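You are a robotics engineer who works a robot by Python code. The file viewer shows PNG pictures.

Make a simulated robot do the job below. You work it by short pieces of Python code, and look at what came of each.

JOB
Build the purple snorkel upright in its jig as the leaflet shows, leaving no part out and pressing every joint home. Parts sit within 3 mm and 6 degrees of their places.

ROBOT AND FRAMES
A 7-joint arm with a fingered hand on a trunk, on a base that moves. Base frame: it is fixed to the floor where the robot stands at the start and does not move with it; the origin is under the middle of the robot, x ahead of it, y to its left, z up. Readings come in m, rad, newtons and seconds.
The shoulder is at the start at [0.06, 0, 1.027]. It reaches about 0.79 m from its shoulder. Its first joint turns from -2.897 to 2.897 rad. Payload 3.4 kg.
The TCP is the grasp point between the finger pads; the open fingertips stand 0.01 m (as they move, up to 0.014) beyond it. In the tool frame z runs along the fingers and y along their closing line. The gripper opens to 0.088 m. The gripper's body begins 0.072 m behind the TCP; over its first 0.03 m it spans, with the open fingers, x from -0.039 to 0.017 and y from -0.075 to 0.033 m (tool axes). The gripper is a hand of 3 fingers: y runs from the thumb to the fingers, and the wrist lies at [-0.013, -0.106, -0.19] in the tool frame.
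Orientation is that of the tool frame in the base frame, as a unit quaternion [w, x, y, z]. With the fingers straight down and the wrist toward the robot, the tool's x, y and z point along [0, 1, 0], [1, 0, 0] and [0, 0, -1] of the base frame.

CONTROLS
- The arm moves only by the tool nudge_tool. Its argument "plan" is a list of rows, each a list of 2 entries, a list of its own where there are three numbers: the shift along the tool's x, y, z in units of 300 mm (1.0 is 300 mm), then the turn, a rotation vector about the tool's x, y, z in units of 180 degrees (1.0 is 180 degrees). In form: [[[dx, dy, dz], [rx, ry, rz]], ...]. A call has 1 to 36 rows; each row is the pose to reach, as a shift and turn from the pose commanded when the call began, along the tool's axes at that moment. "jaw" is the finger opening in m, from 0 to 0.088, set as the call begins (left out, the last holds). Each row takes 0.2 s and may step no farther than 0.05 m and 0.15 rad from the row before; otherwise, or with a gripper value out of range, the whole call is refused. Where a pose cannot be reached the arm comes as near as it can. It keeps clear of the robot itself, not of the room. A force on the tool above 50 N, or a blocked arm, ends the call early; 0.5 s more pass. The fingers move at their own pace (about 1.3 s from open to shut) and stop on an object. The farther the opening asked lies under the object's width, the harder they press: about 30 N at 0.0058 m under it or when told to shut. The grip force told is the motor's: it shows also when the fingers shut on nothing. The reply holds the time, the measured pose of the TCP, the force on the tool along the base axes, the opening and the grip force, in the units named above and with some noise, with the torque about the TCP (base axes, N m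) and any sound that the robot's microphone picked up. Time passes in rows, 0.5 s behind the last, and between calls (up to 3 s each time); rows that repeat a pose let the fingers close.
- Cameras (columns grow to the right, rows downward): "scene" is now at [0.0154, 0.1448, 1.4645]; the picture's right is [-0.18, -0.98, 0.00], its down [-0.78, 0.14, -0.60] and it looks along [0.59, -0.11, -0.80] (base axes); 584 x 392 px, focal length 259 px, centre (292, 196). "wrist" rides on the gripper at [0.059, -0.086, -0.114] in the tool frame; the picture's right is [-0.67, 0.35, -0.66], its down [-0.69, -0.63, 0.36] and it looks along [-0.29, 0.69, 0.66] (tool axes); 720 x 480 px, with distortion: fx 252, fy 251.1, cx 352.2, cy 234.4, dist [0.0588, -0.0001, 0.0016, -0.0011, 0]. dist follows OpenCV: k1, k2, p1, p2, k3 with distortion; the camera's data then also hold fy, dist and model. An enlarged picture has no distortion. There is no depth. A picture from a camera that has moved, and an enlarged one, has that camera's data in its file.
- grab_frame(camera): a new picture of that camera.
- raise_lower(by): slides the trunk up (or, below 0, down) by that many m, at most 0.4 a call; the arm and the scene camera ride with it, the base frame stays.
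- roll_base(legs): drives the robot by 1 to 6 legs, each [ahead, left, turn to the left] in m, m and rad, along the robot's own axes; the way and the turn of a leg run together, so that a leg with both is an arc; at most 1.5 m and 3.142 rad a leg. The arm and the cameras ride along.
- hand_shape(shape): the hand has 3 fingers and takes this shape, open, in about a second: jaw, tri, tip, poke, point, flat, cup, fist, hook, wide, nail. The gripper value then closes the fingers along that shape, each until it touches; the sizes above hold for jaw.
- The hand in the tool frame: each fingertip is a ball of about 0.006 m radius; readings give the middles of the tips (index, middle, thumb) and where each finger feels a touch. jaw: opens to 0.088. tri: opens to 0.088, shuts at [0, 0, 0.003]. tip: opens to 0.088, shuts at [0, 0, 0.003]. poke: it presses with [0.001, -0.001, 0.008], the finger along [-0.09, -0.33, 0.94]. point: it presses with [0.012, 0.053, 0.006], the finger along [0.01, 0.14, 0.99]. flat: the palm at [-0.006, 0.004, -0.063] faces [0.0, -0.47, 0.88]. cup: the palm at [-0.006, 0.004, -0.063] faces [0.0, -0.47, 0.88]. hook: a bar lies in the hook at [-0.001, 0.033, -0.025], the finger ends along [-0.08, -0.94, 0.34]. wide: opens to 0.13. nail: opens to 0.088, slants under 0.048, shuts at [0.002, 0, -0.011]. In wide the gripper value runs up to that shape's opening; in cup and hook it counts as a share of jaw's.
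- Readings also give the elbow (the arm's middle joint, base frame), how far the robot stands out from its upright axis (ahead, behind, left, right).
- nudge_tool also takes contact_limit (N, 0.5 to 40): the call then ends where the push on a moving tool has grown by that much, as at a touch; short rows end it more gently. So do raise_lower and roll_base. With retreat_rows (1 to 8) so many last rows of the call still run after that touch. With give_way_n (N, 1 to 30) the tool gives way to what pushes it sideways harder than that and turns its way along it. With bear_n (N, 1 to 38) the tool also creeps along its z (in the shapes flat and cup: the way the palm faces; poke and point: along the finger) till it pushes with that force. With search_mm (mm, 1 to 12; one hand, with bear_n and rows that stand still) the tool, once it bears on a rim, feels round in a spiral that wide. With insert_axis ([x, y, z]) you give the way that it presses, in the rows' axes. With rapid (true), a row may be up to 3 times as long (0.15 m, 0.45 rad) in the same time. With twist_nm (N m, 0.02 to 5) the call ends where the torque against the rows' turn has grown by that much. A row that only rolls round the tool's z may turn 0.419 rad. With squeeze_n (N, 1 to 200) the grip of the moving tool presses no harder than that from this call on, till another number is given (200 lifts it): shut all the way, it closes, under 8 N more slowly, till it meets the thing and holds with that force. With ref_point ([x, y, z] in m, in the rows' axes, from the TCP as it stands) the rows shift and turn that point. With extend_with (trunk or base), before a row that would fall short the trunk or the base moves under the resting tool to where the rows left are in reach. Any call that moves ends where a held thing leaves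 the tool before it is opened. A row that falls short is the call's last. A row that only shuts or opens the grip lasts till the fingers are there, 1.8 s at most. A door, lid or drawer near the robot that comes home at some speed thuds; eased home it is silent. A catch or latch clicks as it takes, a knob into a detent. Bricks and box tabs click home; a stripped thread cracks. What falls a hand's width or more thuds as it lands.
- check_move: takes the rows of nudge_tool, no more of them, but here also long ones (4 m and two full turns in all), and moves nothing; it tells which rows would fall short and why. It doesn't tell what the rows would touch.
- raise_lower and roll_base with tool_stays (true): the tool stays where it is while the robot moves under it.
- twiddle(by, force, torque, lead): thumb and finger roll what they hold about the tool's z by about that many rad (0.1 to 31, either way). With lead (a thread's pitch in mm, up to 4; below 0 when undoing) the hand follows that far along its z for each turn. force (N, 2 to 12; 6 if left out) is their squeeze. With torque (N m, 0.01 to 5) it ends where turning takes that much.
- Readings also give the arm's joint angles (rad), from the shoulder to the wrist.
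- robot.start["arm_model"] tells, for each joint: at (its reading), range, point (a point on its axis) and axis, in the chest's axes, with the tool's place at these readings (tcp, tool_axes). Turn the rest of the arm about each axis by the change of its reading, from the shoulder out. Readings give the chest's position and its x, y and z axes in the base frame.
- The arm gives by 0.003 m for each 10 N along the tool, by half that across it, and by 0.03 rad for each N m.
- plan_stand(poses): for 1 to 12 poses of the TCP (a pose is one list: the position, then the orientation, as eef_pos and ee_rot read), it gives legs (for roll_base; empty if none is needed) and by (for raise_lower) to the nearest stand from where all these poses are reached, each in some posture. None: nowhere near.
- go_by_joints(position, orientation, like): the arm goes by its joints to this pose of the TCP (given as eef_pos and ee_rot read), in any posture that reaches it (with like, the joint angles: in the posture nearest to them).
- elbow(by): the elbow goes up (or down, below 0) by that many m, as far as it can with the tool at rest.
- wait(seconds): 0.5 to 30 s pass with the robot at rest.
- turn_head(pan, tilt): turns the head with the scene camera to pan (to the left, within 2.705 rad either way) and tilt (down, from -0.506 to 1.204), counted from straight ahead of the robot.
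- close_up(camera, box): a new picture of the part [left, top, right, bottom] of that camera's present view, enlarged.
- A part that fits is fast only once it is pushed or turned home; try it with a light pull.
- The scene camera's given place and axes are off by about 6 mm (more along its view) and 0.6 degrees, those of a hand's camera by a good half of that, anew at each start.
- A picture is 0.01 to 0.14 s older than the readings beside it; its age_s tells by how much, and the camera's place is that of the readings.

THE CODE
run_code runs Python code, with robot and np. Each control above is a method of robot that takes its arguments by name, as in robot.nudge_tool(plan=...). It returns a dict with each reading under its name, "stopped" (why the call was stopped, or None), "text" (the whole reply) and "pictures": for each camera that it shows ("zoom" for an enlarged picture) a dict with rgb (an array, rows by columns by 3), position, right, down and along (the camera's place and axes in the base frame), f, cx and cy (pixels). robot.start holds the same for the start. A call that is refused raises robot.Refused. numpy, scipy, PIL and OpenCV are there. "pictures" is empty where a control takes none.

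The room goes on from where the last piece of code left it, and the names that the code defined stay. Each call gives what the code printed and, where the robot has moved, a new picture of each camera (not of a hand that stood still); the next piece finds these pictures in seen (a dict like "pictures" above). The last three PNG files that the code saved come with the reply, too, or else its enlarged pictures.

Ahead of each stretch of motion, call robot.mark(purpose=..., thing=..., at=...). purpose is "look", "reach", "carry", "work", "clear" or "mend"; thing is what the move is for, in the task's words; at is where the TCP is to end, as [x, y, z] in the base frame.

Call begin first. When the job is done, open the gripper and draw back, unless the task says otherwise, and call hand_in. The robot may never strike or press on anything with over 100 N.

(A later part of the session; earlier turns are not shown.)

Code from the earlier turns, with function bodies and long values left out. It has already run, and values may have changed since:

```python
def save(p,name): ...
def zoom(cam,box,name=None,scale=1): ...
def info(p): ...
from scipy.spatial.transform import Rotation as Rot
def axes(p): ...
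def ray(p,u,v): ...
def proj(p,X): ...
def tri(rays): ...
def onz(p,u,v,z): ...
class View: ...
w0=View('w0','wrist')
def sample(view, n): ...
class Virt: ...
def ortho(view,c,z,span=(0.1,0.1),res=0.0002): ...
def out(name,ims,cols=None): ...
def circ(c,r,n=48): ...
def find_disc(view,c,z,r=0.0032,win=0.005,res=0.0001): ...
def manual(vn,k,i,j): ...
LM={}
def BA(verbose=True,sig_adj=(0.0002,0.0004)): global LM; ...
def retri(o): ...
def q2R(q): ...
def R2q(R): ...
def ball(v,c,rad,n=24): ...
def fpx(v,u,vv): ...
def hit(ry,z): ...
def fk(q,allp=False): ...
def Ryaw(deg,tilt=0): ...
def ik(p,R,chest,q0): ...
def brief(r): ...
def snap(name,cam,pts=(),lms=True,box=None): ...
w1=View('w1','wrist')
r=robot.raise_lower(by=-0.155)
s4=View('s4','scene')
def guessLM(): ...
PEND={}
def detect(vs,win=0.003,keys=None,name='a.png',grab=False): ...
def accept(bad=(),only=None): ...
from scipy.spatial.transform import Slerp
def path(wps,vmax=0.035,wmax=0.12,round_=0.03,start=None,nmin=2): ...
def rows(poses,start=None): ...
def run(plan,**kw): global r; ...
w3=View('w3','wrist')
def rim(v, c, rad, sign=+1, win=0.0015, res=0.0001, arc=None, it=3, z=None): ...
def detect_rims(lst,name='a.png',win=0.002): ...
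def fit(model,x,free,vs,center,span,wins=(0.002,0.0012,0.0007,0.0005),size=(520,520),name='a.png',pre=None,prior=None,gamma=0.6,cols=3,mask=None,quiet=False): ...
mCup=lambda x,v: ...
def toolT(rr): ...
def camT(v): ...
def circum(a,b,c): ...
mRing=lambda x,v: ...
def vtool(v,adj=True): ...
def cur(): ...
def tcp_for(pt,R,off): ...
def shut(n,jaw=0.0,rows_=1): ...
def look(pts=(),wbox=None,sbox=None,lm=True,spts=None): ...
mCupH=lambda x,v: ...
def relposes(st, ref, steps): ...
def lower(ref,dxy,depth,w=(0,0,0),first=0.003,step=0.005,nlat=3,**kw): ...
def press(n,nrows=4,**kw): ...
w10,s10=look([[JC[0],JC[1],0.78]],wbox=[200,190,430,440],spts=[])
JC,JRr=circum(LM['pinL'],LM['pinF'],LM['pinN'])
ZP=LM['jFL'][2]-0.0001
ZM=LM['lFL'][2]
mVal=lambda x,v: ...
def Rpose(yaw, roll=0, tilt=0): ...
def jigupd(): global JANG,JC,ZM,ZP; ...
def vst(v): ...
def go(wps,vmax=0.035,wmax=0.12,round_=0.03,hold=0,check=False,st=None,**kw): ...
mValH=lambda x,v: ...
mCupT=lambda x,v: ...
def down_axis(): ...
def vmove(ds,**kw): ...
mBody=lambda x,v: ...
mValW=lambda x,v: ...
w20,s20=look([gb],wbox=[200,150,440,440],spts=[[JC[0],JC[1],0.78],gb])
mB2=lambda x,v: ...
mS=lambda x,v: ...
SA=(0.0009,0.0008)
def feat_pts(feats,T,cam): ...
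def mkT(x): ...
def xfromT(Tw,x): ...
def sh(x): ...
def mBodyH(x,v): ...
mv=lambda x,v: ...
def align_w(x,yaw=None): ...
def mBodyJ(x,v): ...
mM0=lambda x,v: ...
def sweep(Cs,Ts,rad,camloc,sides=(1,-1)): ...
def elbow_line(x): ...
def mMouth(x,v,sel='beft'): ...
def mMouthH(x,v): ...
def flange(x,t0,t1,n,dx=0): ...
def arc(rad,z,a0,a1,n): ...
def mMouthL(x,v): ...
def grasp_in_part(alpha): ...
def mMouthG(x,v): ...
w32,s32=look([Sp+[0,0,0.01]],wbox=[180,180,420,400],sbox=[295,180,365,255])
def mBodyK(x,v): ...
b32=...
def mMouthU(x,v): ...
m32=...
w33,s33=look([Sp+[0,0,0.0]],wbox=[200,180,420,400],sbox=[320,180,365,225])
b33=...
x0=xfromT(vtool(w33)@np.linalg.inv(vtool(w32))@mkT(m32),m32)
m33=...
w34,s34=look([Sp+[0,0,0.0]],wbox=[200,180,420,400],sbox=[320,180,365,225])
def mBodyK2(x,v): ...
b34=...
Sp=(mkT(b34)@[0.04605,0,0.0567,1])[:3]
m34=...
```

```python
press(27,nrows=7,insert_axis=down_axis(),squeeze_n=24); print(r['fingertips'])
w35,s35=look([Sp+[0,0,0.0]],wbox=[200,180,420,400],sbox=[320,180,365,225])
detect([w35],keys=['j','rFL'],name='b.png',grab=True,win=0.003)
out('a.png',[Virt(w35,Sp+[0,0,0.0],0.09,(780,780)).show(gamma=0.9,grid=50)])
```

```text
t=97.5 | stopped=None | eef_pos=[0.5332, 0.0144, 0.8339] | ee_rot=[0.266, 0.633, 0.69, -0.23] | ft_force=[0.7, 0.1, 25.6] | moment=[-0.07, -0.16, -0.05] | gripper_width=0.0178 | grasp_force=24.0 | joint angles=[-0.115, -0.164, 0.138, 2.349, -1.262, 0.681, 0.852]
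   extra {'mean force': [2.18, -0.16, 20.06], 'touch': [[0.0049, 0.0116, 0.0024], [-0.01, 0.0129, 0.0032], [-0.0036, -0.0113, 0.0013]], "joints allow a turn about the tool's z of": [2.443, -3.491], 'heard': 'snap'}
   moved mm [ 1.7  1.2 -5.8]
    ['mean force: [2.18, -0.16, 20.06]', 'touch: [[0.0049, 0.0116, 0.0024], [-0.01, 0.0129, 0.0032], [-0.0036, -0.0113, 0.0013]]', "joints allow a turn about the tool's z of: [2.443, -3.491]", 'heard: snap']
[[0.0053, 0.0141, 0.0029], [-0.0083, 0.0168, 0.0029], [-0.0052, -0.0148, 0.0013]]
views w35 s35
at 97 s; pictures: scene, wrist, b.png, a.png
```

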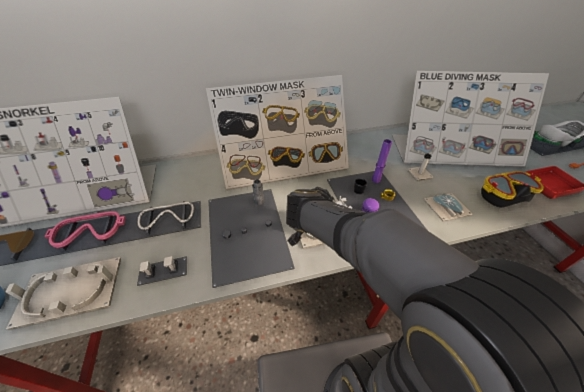

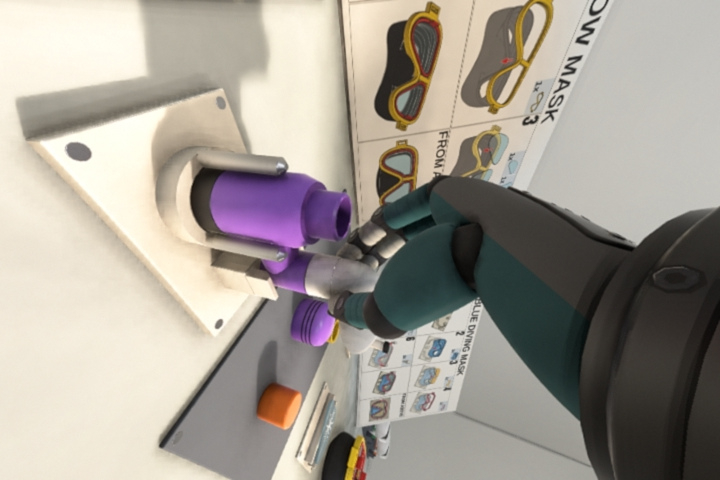

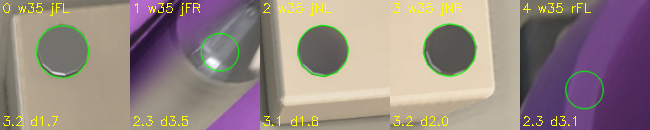

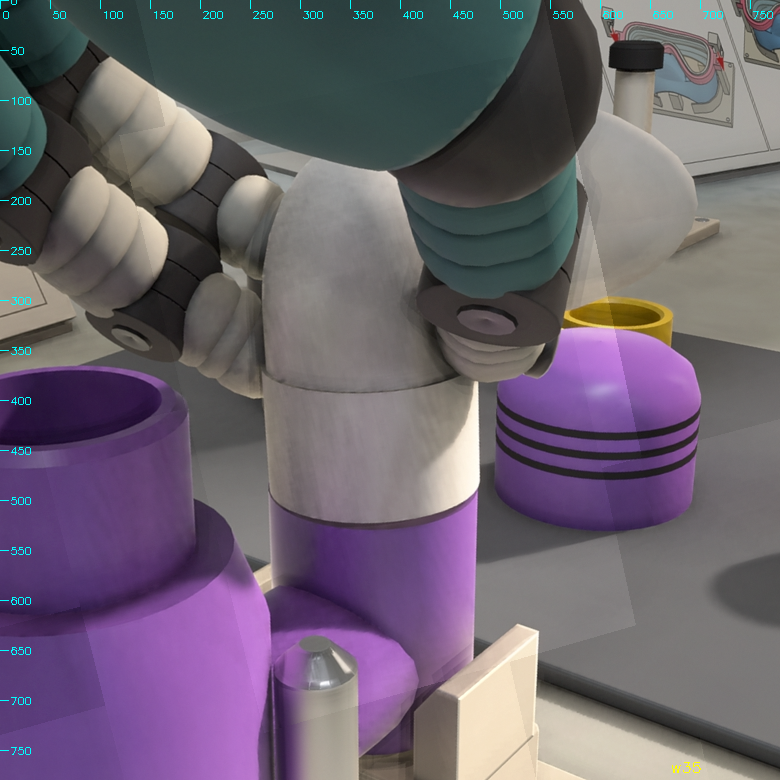

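```python
accept(only=[0,2,3]); BA(sig_adj=SA,verbose=False); jigupd()
m35=fit(mMouthU,dict(m34,z=m34['z']-0.0035),['x','y','z','rx','ry','yaw'],[s35,w35],0.022,0.1,wins=(0.0015,0.001,0.0006,0.0004),name=None); sh(m35)
robot.mark(purpose="clear",thing="white mouthpiece (step 5)",at=(cur()[0]+[0,0.02,0.04]).tolist())
press(1.5,nrows=5,insert_axis=down_axis(),squeeze_n=10)
mFlex=lambda x,v:[('circ',x['ri'],x['H'],-180,180),('limb',x['rs'],x['H']-0.011,x['H']-0.003,6),('limb',x['R'],0.002,0.013,7),('circ',x['R'],0.0004,-70,70),('circ',x['rs'],x['hl'],-50,50),('circ',x['Rt'],x['hl'],-70,70),('limb',x['Rt'],x['hl']-0.005,x['hl']-0.001,3)]
fl=fit(mFlex,dict(x=LM['Ftop'][0],y=LM['Ftop'][1],z=ZM+0.0007,ri=0.0084,H=LM['Ftop'][2]-ZM-0.0007,rs=0.0105,R=0.015,hl=0.065,Rt=0.0145),['x','y','z','H','rs','R','hl','Rt','ri'],[s4,w0,w1,w3,w10,w20],0.04,0.075,size=(390,560),wins=(0.0015,0.0008,0.0005),cols=6,gamma=0.8)
```

```text
JC [0.5284 0.0593] ZP 0.7579 ZM 0.754 ang -85.11
{'x': (531.71, 0.13), 'y': (13.1, 0.16), 'z': (814.2, 0.09), 'rx': (6.51, 3.33), 'ry': (52.62, 4.08), 'yaw': (-1431.43, 3.72)} med 0.031 n 95
{'x': 531.7, 'y': 13.1, 'z': 814.2, 'rx': 6.5, 'ry': 52.6} yaw -82.02
t=98.8 | stopped=None | eef_pos=[0.5337, 0.0129, 0.8341] | ee_rot=[0.259, 0.63, 0.694, -0.232] | ft_force=[1.8, 1.7, 3.0] | moment=[0.03, -0.04, 0.03] | gripper_width=0.0187 | grasp_force=10.6 | joint angles=[-0.115, -0.175, 0.131, 2.346, -1.229, 0.677, 0.812]
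   extra {'mean force': [1.16, 1.52, 8.05], 'touch': [[0.0046, 0.011, 0.0055], [-0.0099, 0.0119, 0.003], [-0.0038, -0.0113, 0.0016]], "joints allow a turn about the tool's z of": [2.443, -3.491]}
   moved mm [-2.4 -0.   0.5]
    ['mean force: [1.16, 1.52, 8.05]', 'touch: [[0.0046, 0.011, 0.0055], [-0.0099, 0.0119, 0.003], [-0.0038, -0.0113, 0.0016]]', "joints allow a turn about the tool's z of: [2.443, -3.491]"]
{'x': (672.13, 0.03), 'y': (197.13, 0.02), 'z': (753.67, 0.05), 'H': (80.38, 0.05), 'rs': (10.51, 0.03), 'R': (15.01, 0.02), 'hl': (66.37, 0.05), 'Rt': (14.91, 0.03), 'ri': (8.34, 0.02)} med 0.03 n 798
at 99 s; pictures: scene, wrist
```

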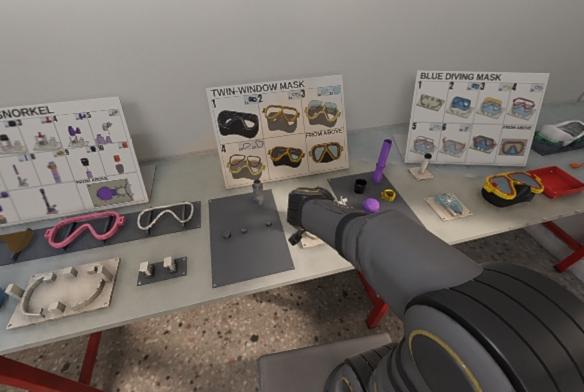

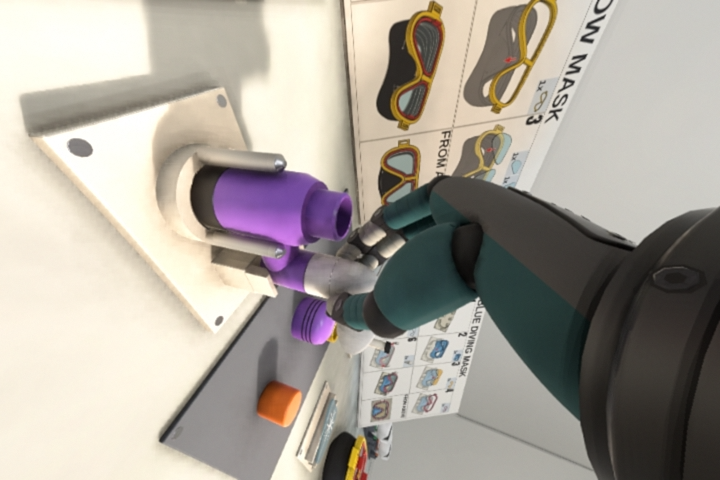

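```python
Rf=Ryaw(55); gf=np.array([fl['x'],fl['y'],fl['z']+fl['hl']+0.006]); offf=[-0.0012,0.0,0.003]; pf=tcp_for(gf,Rf,offf); print(pf)
robot.mark(purpose="reach",thing="grey flex tube (step 6)",at=pf.tolist())
p,R=cur(); zt=R[:,2]; Rh=Slerp([0,1],Rot.from_matrix([R,Rf]))(0.25).as_matrix()
go([(p-0.04*zt+[0,0,0.004],R),(p-0.06*zt+[0.02,0.02,0.02],Rh),(pf+[0,0,0.065],Rf),(pf+[0,0,0.03],Rf)],vmax=0.02,wmax=0.1,round_=0.016,st=(p,R),jaw=0.04)
print(r['fingertips'])
w36,s36=look([gf],wbox=[230,220,400,400],spts=[[JC[0],JC[1]-0.03,0.83],gf])
detect([w36],keys=['j','l','g','s'],name='b.png',grab=True,win=0.003)
out('a.png',[Virt(s36,[JC[0],JC[1]-0.03,0.82],0.14,(780,780)).show(gamma=0.7,grid=50),Virt(w36,gf,0.12,(780,780)).show(gamma=0.9,grid=50)])
```

```text
[0.6711 0.1978 0.829 ]
t=103.3 | stopped=None | eef_pos=[0.6722, 0.1957, 0.8581] | ee_rot=[0.001, 0.303, 0.953, 0.0] | ft_force=[0.1, -1.1, 0.0] | moment=[0.0, -0.02, 0.01] | gripper_width=0.0386 | grasp_force=0.1 | joint angles=[-0.143, 0.492, -0.044, 1.307, 0.604, 0.969, -1.101]
   extra {"joints allow a turn about the tool's z of": [2.269, -0.698]}
   now [0.6728 0.1963 0.8584] err mm [ 1.6 -1.6 -0.6] mrad [ 0.8  0.4 -3.7]
[[0.0066, 0.025, 0.0042], [-0.0093, 0.0258, 0.0041], [0.0001, -0.0276, 0.0021]]
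views w36 s36
at 103 s; pictures: scene, wrist, b.png, a.png
```

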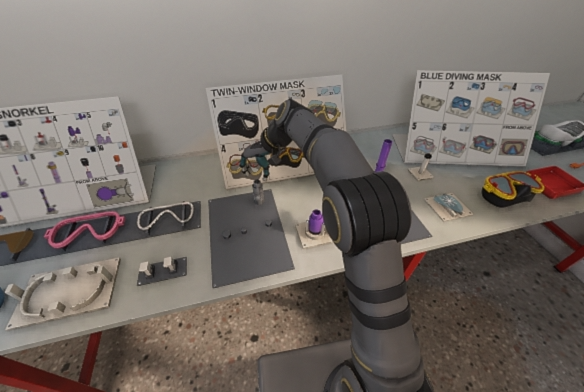

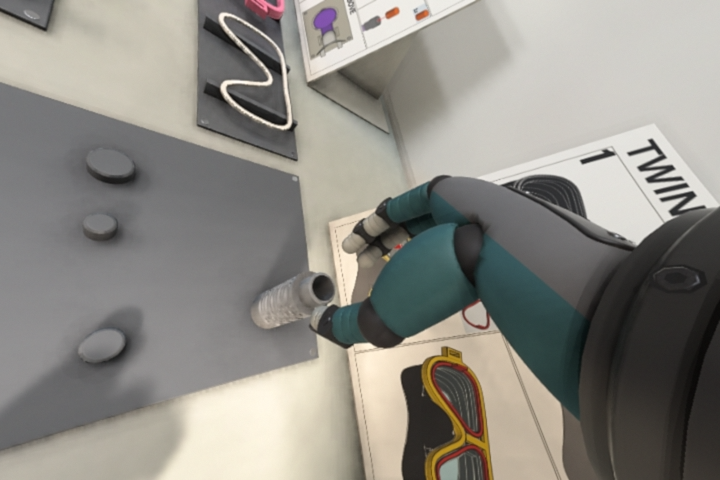

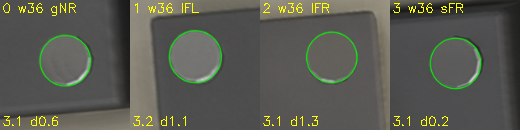

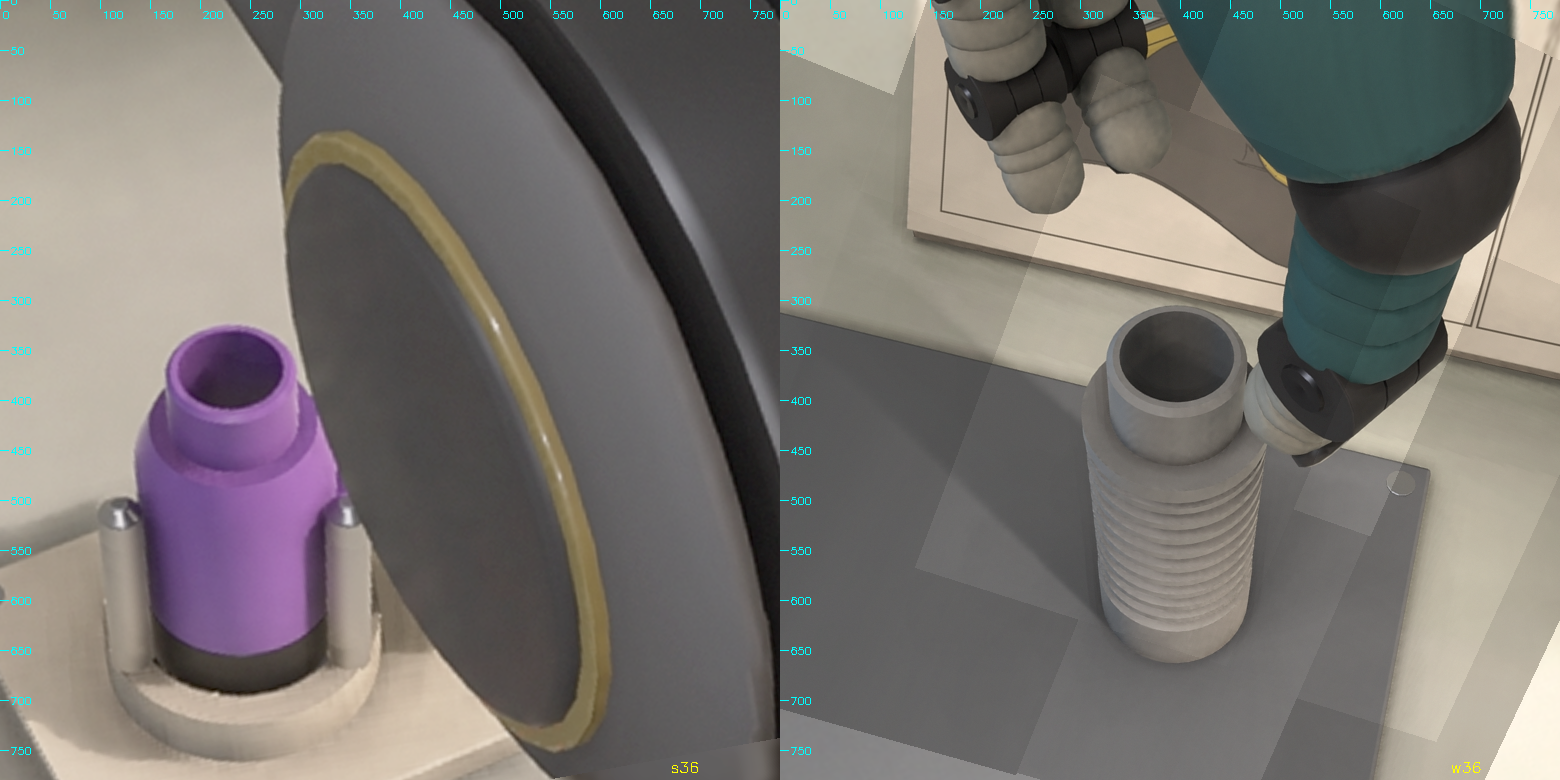

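```python
accept(); detect_rims([('Ftop',LM['Ftop'],0.0084,1,[w36])],name='b.png'); accept()
BA(sig_adj=SA,verbose=False); jigupd(); print(w36.R0@w36.adj[:3]*1000)
fl=fit(mFlex,fl,['x','y','z'],[s4,w3,w10,w20,w36],0.04,0.075,size=(390,560),wins=(0.001,0.0005),name=None)
gf=np.array([fl['x'],fl['y'],fl['z']+fl['hl']+0.006]); offf=[-0.0010,-0.0003,0.003]; pf=tcp_for(gf,Rf,offf); print(pf)
go([(pf+[0,0,0.018],Rf),(pf,Rf)],vmax=0.008,round_=0.005,st=vst(w36),jaw=0.034,contact_limit=5)
print(r['fingertips'],r.get('touch'))
w37,s37=look([gf],wbox=[250,220,400,360],spts=[gf])
mFlexG=lambda x,v:[('circ',x['ri'],x['H'],-180,0),('limb',x['rs'],x['H']-0.011,x['H']-0.003,6,(-1,)),('limb',x['R'],0.002,0.013,7),('circ',x['R'],0.0004,-70,70),('circ',x['rs'],x['hl'],-60,0),('circ',x['Rt'],x['hl'],-80,0),('limb',x['Rt'],0.02,x['hl']-0.001,12,(-1,))]
f37=fit(mFlexG,fl,['x','y','z'],[w37],0.05,0.12,size=(780,780),wins=(0.002,0.001,0.0005),gamma=0.8)
print('grip point in tool',(np.linalg.inv(vtool(w37))@mkT(f37)@[0,0,fl['hl']+0.006,1])[:3])
```

```text
JC [0.5285 0.0593] ZP 0.7579 ZM 0.754 ang -85.12
[-0.2524  0.7702 -0.6449]
{'x': (672.23, 0.03), 'y': (197.08, 0.02), 'z': (753.68, 0.02)} med 0.033 n 663
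[0.6716 0.1979 0.829 ]
t=105.2 | stopped=None | eef_pos=[0.6712, 0.1966, 0.8313] | ee_rot=[0.001, 0.304, 0.953, 0.0] | ft_force=[-0.7, -0.7, -0.1] | moment=[-0.01, 0.05, 0.02] | gripper_width=0.0334 | grasp_force=0.0 | joint angles=[-0.133, 0.508, -0.026, 1.374, 0.63, 0.897, -1.154]
   extra {"joints allow a turn about the tool's z of": [2.443, -0.873]}
   now [0.6717 0.1977 0.8306] err mm [ 0.2 -0.2  1.6] mrad [-0.6  2.3 -6.8]
[[0.005, 0.0231, 0.004], [-0.0088, 0.0232, 0.0029], [0.0, -0.0243, 0.0032]] None
views w37 s37
{'x': (672.31, 0.14), 'y': (197.7, 0.07), 'z': (754.62, 0.2)} med 0.044 n 96
grip point in tool [-0.0005  0.0003  0.0037]
at 105 s; pictures: scene, wrist, b.png, a.png
```

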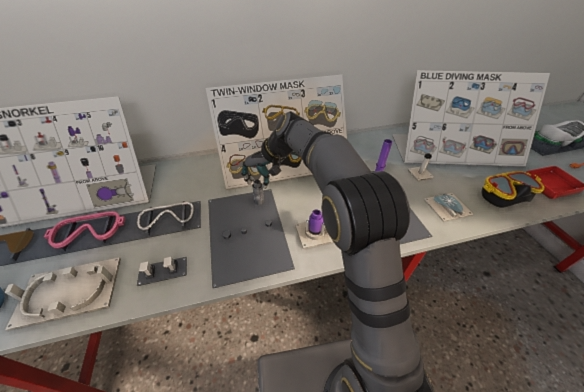

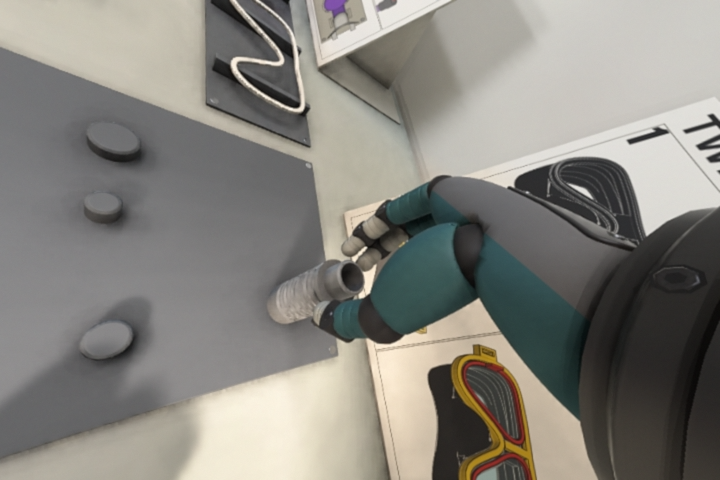

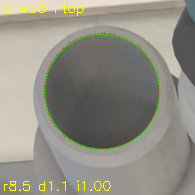

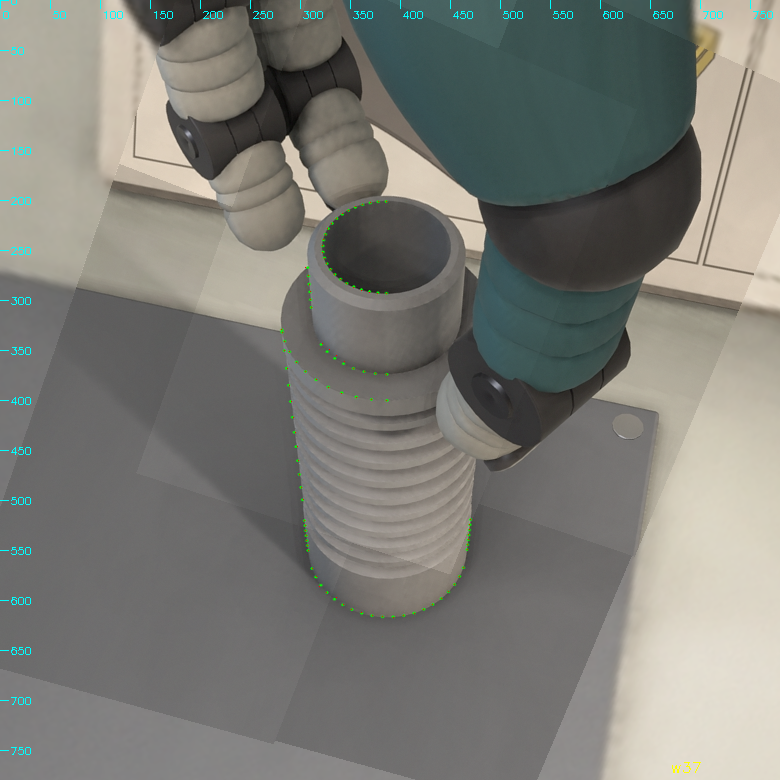

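```python
shut(11,rows_=3)
w38,s38=look([gf],wbox=[250,220,400,360],spts=[])
f38=fit(mFlexG,f37,['x','y','z','rx','ry'],[w38],0.05,0.12,size=(780,780),wins=(0.002,0.001,0.0005),gamma=0.8); sh(f38)
H38=np.linalg.inv(vtool(w38))@mkT(f38); print('grip point in tool',(H38@[0,0,fl['hl']+0.006,1])[:3])
```

```text
t=106.9 | stopped=None | eef_pos=[0.671, 0.1966, 0.8299] | ee_rot=[0.001, 0.303, 0.953, 0.001] | ft_force=[-0.5, 0.0, 0.5] | moment=[0.02, -0.03, 0.0] | gripper_width=0.0144 | grasp_force=11.6 | joint angles=[-0.133, 0.508, -0.024, 1.375, 0.63, 0.895, -1.154]
   extra {'mean force': [0.01, 0.3, 0.41], 'touch': [[0.0033, 0.0089, 0.0037], [-0.0077, 0.0083, 0.0028], [-0.0011, -0.0097, 0.002]], "joints allow a turn about the tool's z of": [2.443, -0.873]}
   tips [[0.0052, 0.0114, 0.0029], [-0.0093, 0.0126, 0.0034], [0.0004, -0.0142, 0.0022]]
views w38 s38
{'x': (672.23, 0.18), 'y': (196.78, 0.09), 'z': (754.84, 0.43), 'rx': (7.78, 1.92), 'ry': (-0.73, 2.65)} med 0.043 n 96
{'x': 672.2, 'y': 196.8, 'z': 754.8, 'rx': 7.8, 'ry': -0.7} yaw 0.0
grip point in tool [-0.0016 -0.0015  0.0032]
at 107 s; pictures: scene, wrist, a.png
```

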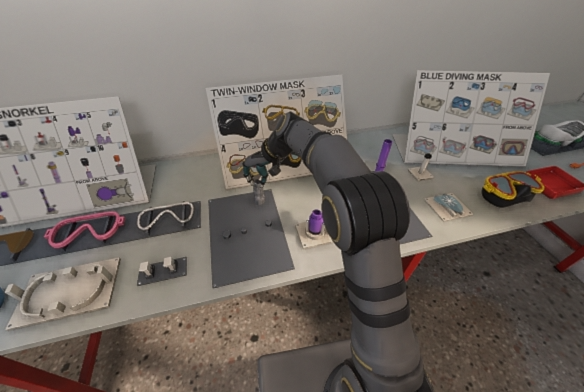

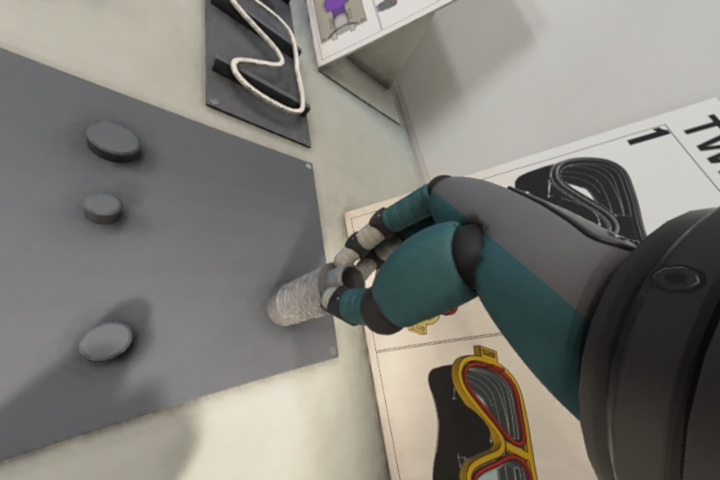

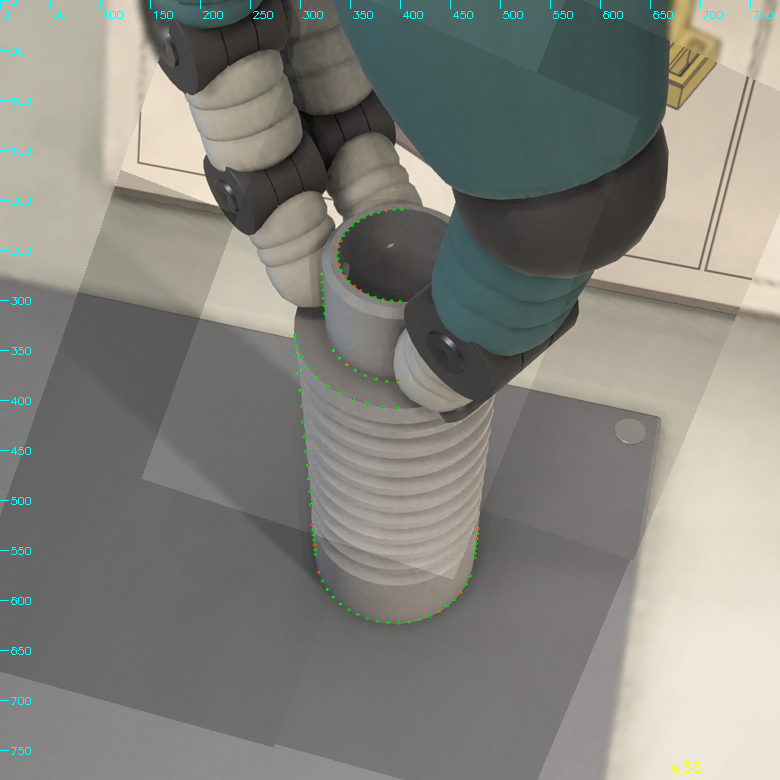

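```python
Bp=np.array([JC[0],JC[1],ZP+0.0115+0.0688]); print(Bp)
def tool_for(H,pos,Rnow):
    # tool pose that puts the held round part upright at pos, turning the hand as little as possible from Rnow
    a=Rnow@H[:3,2]; ax=np.cross(a,[0,0,1.]); Q=Rot.from_rotvec(ax/ (np.linalg.norm(ax)+1e-12)*np.arcsin(min(1,np.linalg.norm(ax)))).as_matrix(); Rn=Q@Rnow
    return np.array(pos)-Rn@H[:3,3],Rn
pa,Ra=tool_for(H38,Bp+[0,0,0.007],Rf)
robot.mark(purpose="carry",thing="grey flex tube (step 6) onto the large spigot",at=(pa-[0,0,0.021]).tolist())
p,R=cur()
go([(p+[0,0,0.03],R),(np.r_[p[0]-0.01,p[1]-0.01,pa[2]+0.014],R),(pa+[0,0,0.014],Ra),(pa,Ra)],vmax=0.022,round_=0.018,st=(p,R))
print(r['fingertips'])
w39,s39=look([Bp+[0,0,0.03]],wbox=[190,220,400,440],sbox=[295,150,370,255])
detect([w39,s39],keys=['j','pinL','pinN','lN'],name='b.png',grab=True,win=0.003)
out('a.png',[Virt(v,Bp+[0,-0.025,0.02],0.16,(780,780)).show(gamma=0.8,grid=50) for v in (s39,w39)])
```

```text
[0.5285 0.0593 0.8382]
t=111.1 | stopped=None | eef_pos=[0.5277, 0.0595, 0.9203] | ee_rot=[0.0, 0.299, 0.954, -0.004] | ft_force=[-0.4, 0.6, 0.1] | moment=[0.04, 0.01, 0.0] | gripper_width=0.0128 | grasp_force=11.1 | joint angles=[0.082, -0.066, -0.169, 1.819, 0.628, 1.21, -1.391]
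   extra {'touch': [[0.0028, 0.0074, 0.0034], [-0.0068, 0.0099, 0.0029], [0.0001, -0.0096, 0.0027]], "joints allow a turn about the tool's z of": [2.967, -1.396]}
   now [0.5281 0.0591 0.9209] err mm [-0.  -2.3  0.1] mrad [1.9 2.2 4. ]
[[0.0052, 0.0114, 0.0029], [-0.0093, 0.0126, 0.0034], [0.0004, -0.0142, 0.0022]]
views w39 s39
at 111 s; pictures: scene, wrist, b.png, a.png
```

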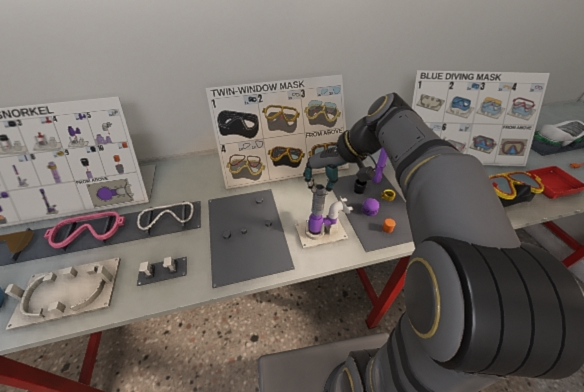

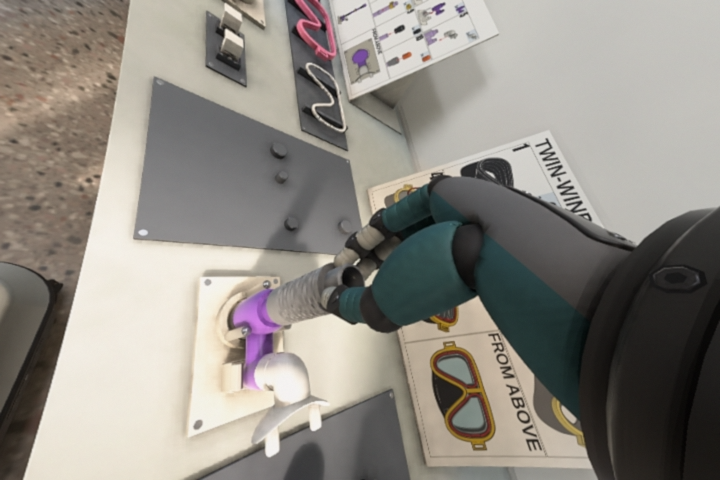

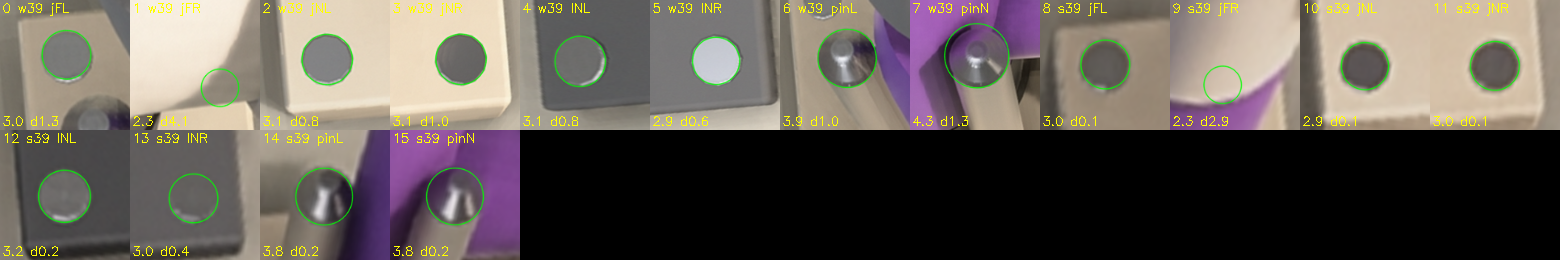

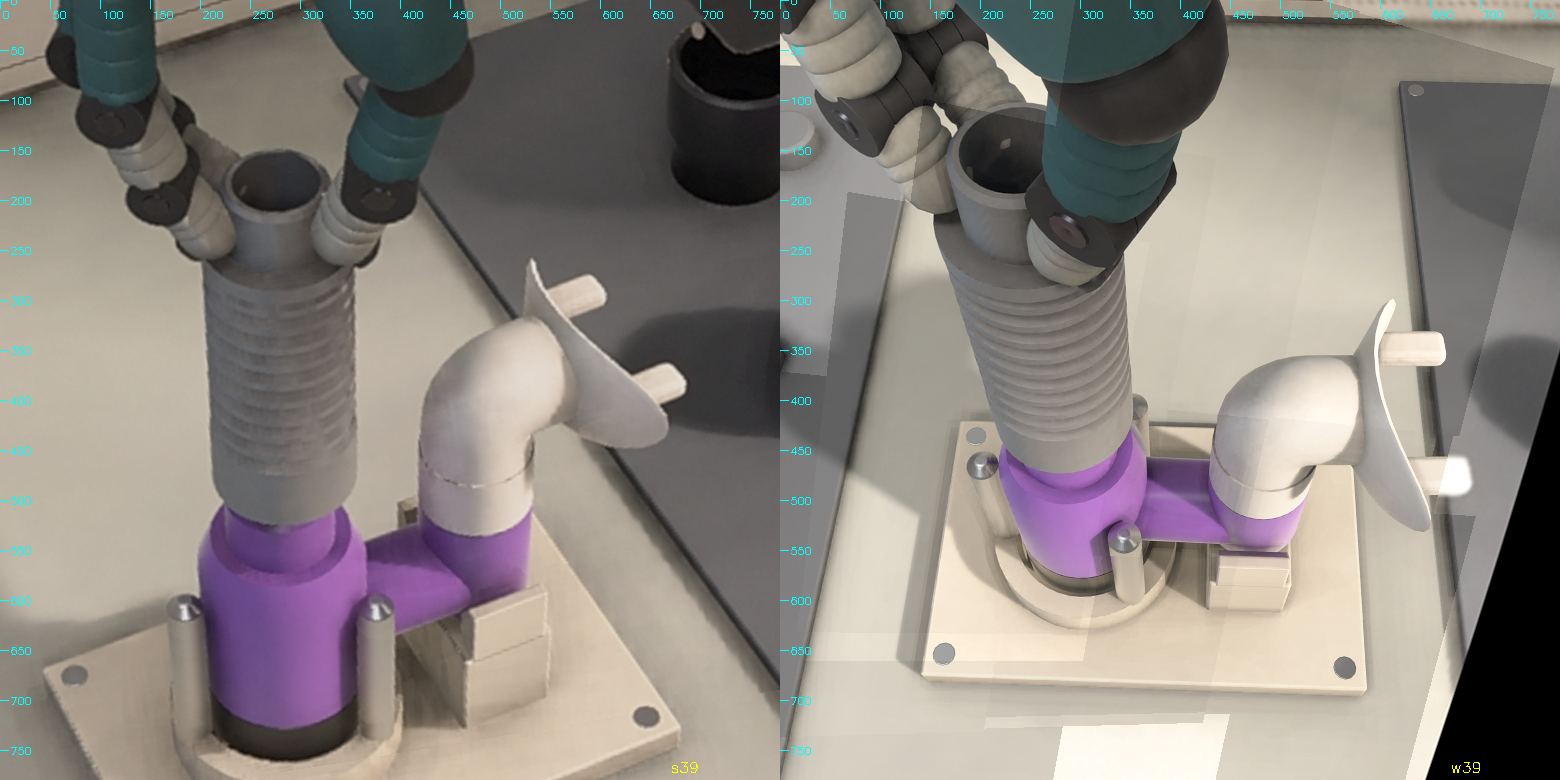

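```python
accept(only=[0,2,3,4,5,6,8,10,11,12,14,15]); BA(sig_adj=SA,verbose=False); jigupd()
def mBodyK3(x,v):
    return [('limb',0.0115,0.057,0.064,4),('circ',0.0115,0.0548,-50,50),('circ',0.015,0.0548,-70,70),('circ',0.018,0.0108,-30,20),('limb',0.018,0.043,0.046,2,(-1,)),
            ('at',0.04605,0,0),('limb',0.01246,0.03,0.043,8,(1,)),('circ',0.01246,0.0447,-70,70)]
b39=fit(mBodyK3,dict(b33,rx=0,ry=0),['x','y','z','rx','ry','yaw'],[s39,w39],0.045,0.12,size=(520,520),wins=(0.001,0.0008,0.0005),name='b.png'); sh(b39)
Bp=(mkT(b39)@[0,0,0.0688,1])[:3]; print(Bp)
def mMouthF(x,v):
    cam=(np.linalg.inv(mkT(x))@np.r_[v.pose()[0],1])[:3]
    m=[('circ',x['R'],0.0,-70,70),('limb',x['R'],0.002,0.012,6),('circ',x['R'],x['hc'],-60,60)]
    Cs,Ts=elbow_line(x); m+=sweep(Cs,Ts,x['rt'],cam,(1,))
    for s in (1,-1):
        xs=np.linspace(x['Lt']-0.008,x['Lt']-0.003,6); m+=sweep(np.c_[xs,0*xs+s*x['yt'],0*xs+x['zt']],np.tile([1,0,0],(6,1)),x['rb'],cam)
    return m+flange(x,150,230,10)
m39=fit(mMouthF,dict(m35,rx=0,ry=0.02,yaw=np.radians(-84)),['x','y','z','rx','ry','yaw'],[s39,w39],0.022,0.1,size=(520,520),wins=(0.002,0.001,0.0006,0.0004),gamma=1.2,name='c.png'); sh(m39)
x0=xfromT(vtool(w39)@H38,f38); sh(x0)
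mFlexH=lambda x,v:([('circ',x['ri'],x['H'],-180,180),('limb',x['R'],0.002,0.013,7),('circ',x['R'],0.0004,-70,70),('limb',x['Rt'],0.045,x['hl']-0.003,8)] if v.cam=='scene' else mFlexG(x,v))
f39=fit(mFlexH,x0,['x','y','z','rx','ry'],[s39,w39],0.04,0.12,size=(780,780),wins=(0.002,0.001,0.0005),gamma=0.8); sh(f39)
```

```text
JC [0.5286 0.0593] ZP 0.7579 ZM 0.7539 ang -85.13
{'x': (528.74, 0.16), 'y': (58.9, 0.14), 'z': (769.37, 0.14), 'rx': (-2.24, 2.63), 'ry': (0.58, 3.01), 'yaw': (-1498.27, 1.91)} med 0.046 n 149
{'x': 528.7, 'y': 58.9, 'z': 769.4, 'rx': -2.2, 'ry': 0.6} yaw -85.84
[0.5288 0.0591 0.8382]
{'x': (532.02, 0.1), 'y': (13.09, 0.07), 'z': (814.15, 0.14), 'rx': (13.45, 3.15), 'ry': (31.65, 2.92), 'yaw': (-1436.38, 2.64)} med 0.061 n 186
{'x': 532.0, 'y': 13.1, 'z': 814.1, 'rx': 13.4, 'ry': 31.7} yaw -82.3
{'x': 527.9, 'y': 57.6, 'z': 844.2, 'rx': 1.9, 'ry': 3.0} yaw 0.61
{'x': (527.5, 0.07), 'y': (57.97, 0.05), 'z': (843.96, 0.08), 'rx': (7.78, 0.8), 'ry': (10.75, 1.13)} med 0.07 n 195
{'x': 527.5, 'y': 58.0, 'z': 844.0, 'rx': 7.8, 'ry': 10.7} yaw 0.61
at 111 s; pictures: b.png, c.png, a.png
```

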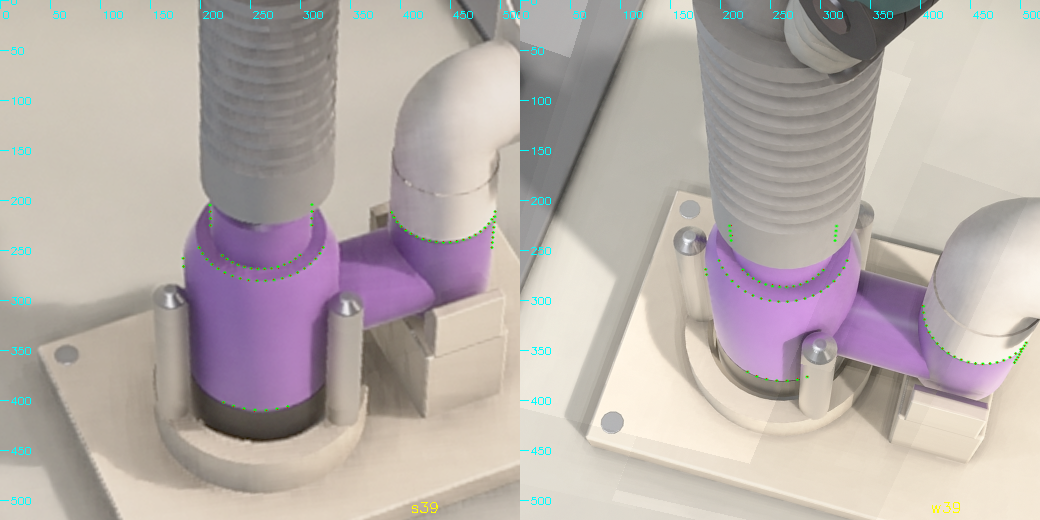

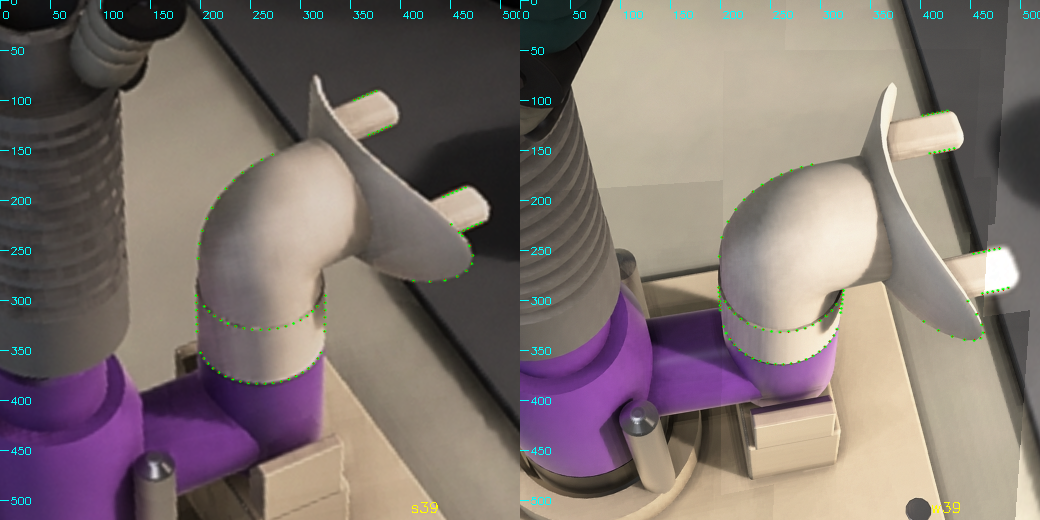

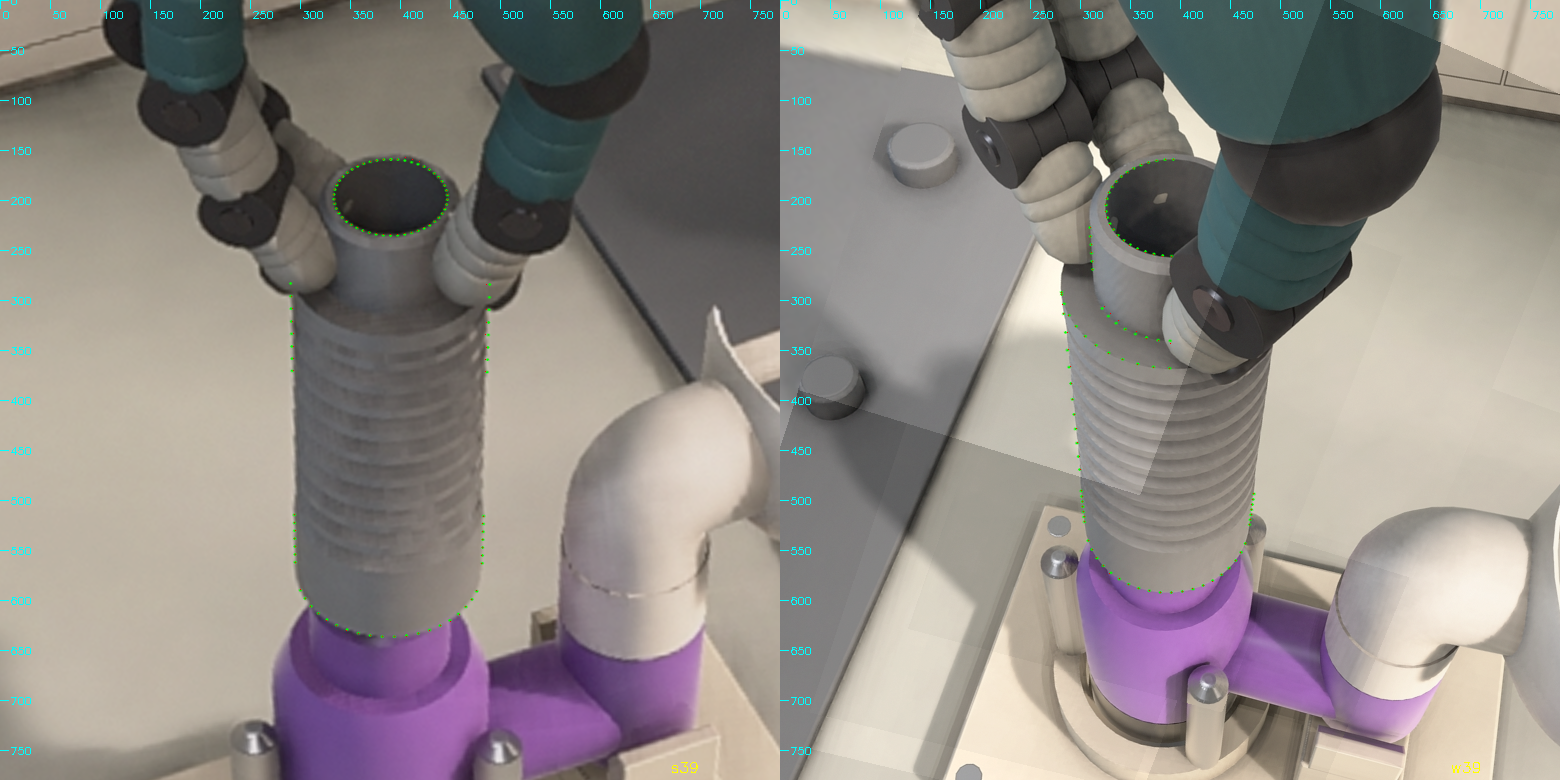

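```python
ref=np.array([f39['x'],f39['y'],f39['z']]); w=align_w(f39)
lower(ref,(Bp-ref)[:2],ref[2]-Bp[2]+0.014+0.002,w=w,contact_limit=6,step=0.003,first=0.0015)
print(r['fingertips'])
def stage(zc,model,x0,center,span,wbox=[190,220,400,440],sbox=[295,150,345,255],keys=['jN','jFL','lN'],prior=None,free=('x','y','z','rx','ry'),wins=(0.002,0.001,0.0005),spts=None):
    w,s=look([[JC[0],JC[1],zc]],wbox=wbox,sbox=sbox)
    detect([w,s],keys=keys,name='b.png',grab=True,win=0.003)
    good=[i for i,v in PEND.items() if 0.00275<v[4]<0.00335 and v[3]<(0.0028 if v[0][0]=='w' else 0.0012) and v[5]>0.012]; accept(only=good); print('used',good)
    BA(sig_adj=SA,verbose=False); jigupd(); print('adj',np.round(w.R0@w.adj[:3]*1000,1),np.round(s.adj*1000,1))
    xx=x0(w) if callable(x0) else x0
    x=fit(model,xx,list(free),[s,w],center,span,size=(780,780),wins=wins,gamma=0.8,prior=prior); sh(x)
    return w,s,x
H39=np.linalg.inv(vtool(w39))@mkT(f39)
w40,s40,f40=stage(0.86,mFlexH,lambda w:xfromT(vtool(w)@H39,f39),0.035,0.13)
print('gap',f40['z']-(Bp[2]-0.014),'top',(mkT(f40)@[0,0,fl['H'],1])[:3])
```

```text
t=113.7 | stopped=None | eef_pos=[0.5279, 0.0614, 0.9004] | ee_rot=[0.009, 0.299, 0.954, -0.004] | ft_force=[-1.6, 0.0, 4.7] | moment=[0.07, -0.01, 0.02] | gripper_width=0.0129 | grasp_force=11.0 | joint angles=[0.077, -0.068, -0.166, 1.888, 0.644, 1.136, -1.438]
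   extra {'touch': [[0.0032, 0.0099, 0.0057], [-0.0084, 0.009, 0.0023], [-0.0001, -0.0102, 0.0015]], "joints allow a turn about the tool's z of": [3.316, -1.571], 'heard': 'snap'}
   moved mm [  1.    2.7 -21.4] planned [  0.4   1.7 -21.8]
    ['heard: snap']
[[0.0052, 0.0114, 0.0029], [-0.01, 0.0123, 0.0028], [0.0005, -0.0144, 0.0016]]
views w40 s40
used [0, 1, 2, 3, 4, 5, 6, 7, 8, 9]
JC [0.5286 0.0593] ZP 0.7579 ZM 0.7539 ang -85.14
adj [-0.1 -0.2 -0.1] [ 0.  -0.1  0.3 -0.2  0.1  0. ]
{'x': (529.11, 0.07), 'y': (59.15, 0.05), 'z': (823.63, 0.08), 'rx': (-5.02, 0.79), 'ry': (4.77, 1.04)} med 0.051 n 195
{'x': 529.1, 'y': 59.1, 'z': 823.6, 'rx': -5.0, 'ry': 4.8} yaw 0.56
gap -0.0005354725841347774 top [0.5295 0.0596 0.904 ]
at 114 s; pictures: scene, wrist, b.png, a.png
```

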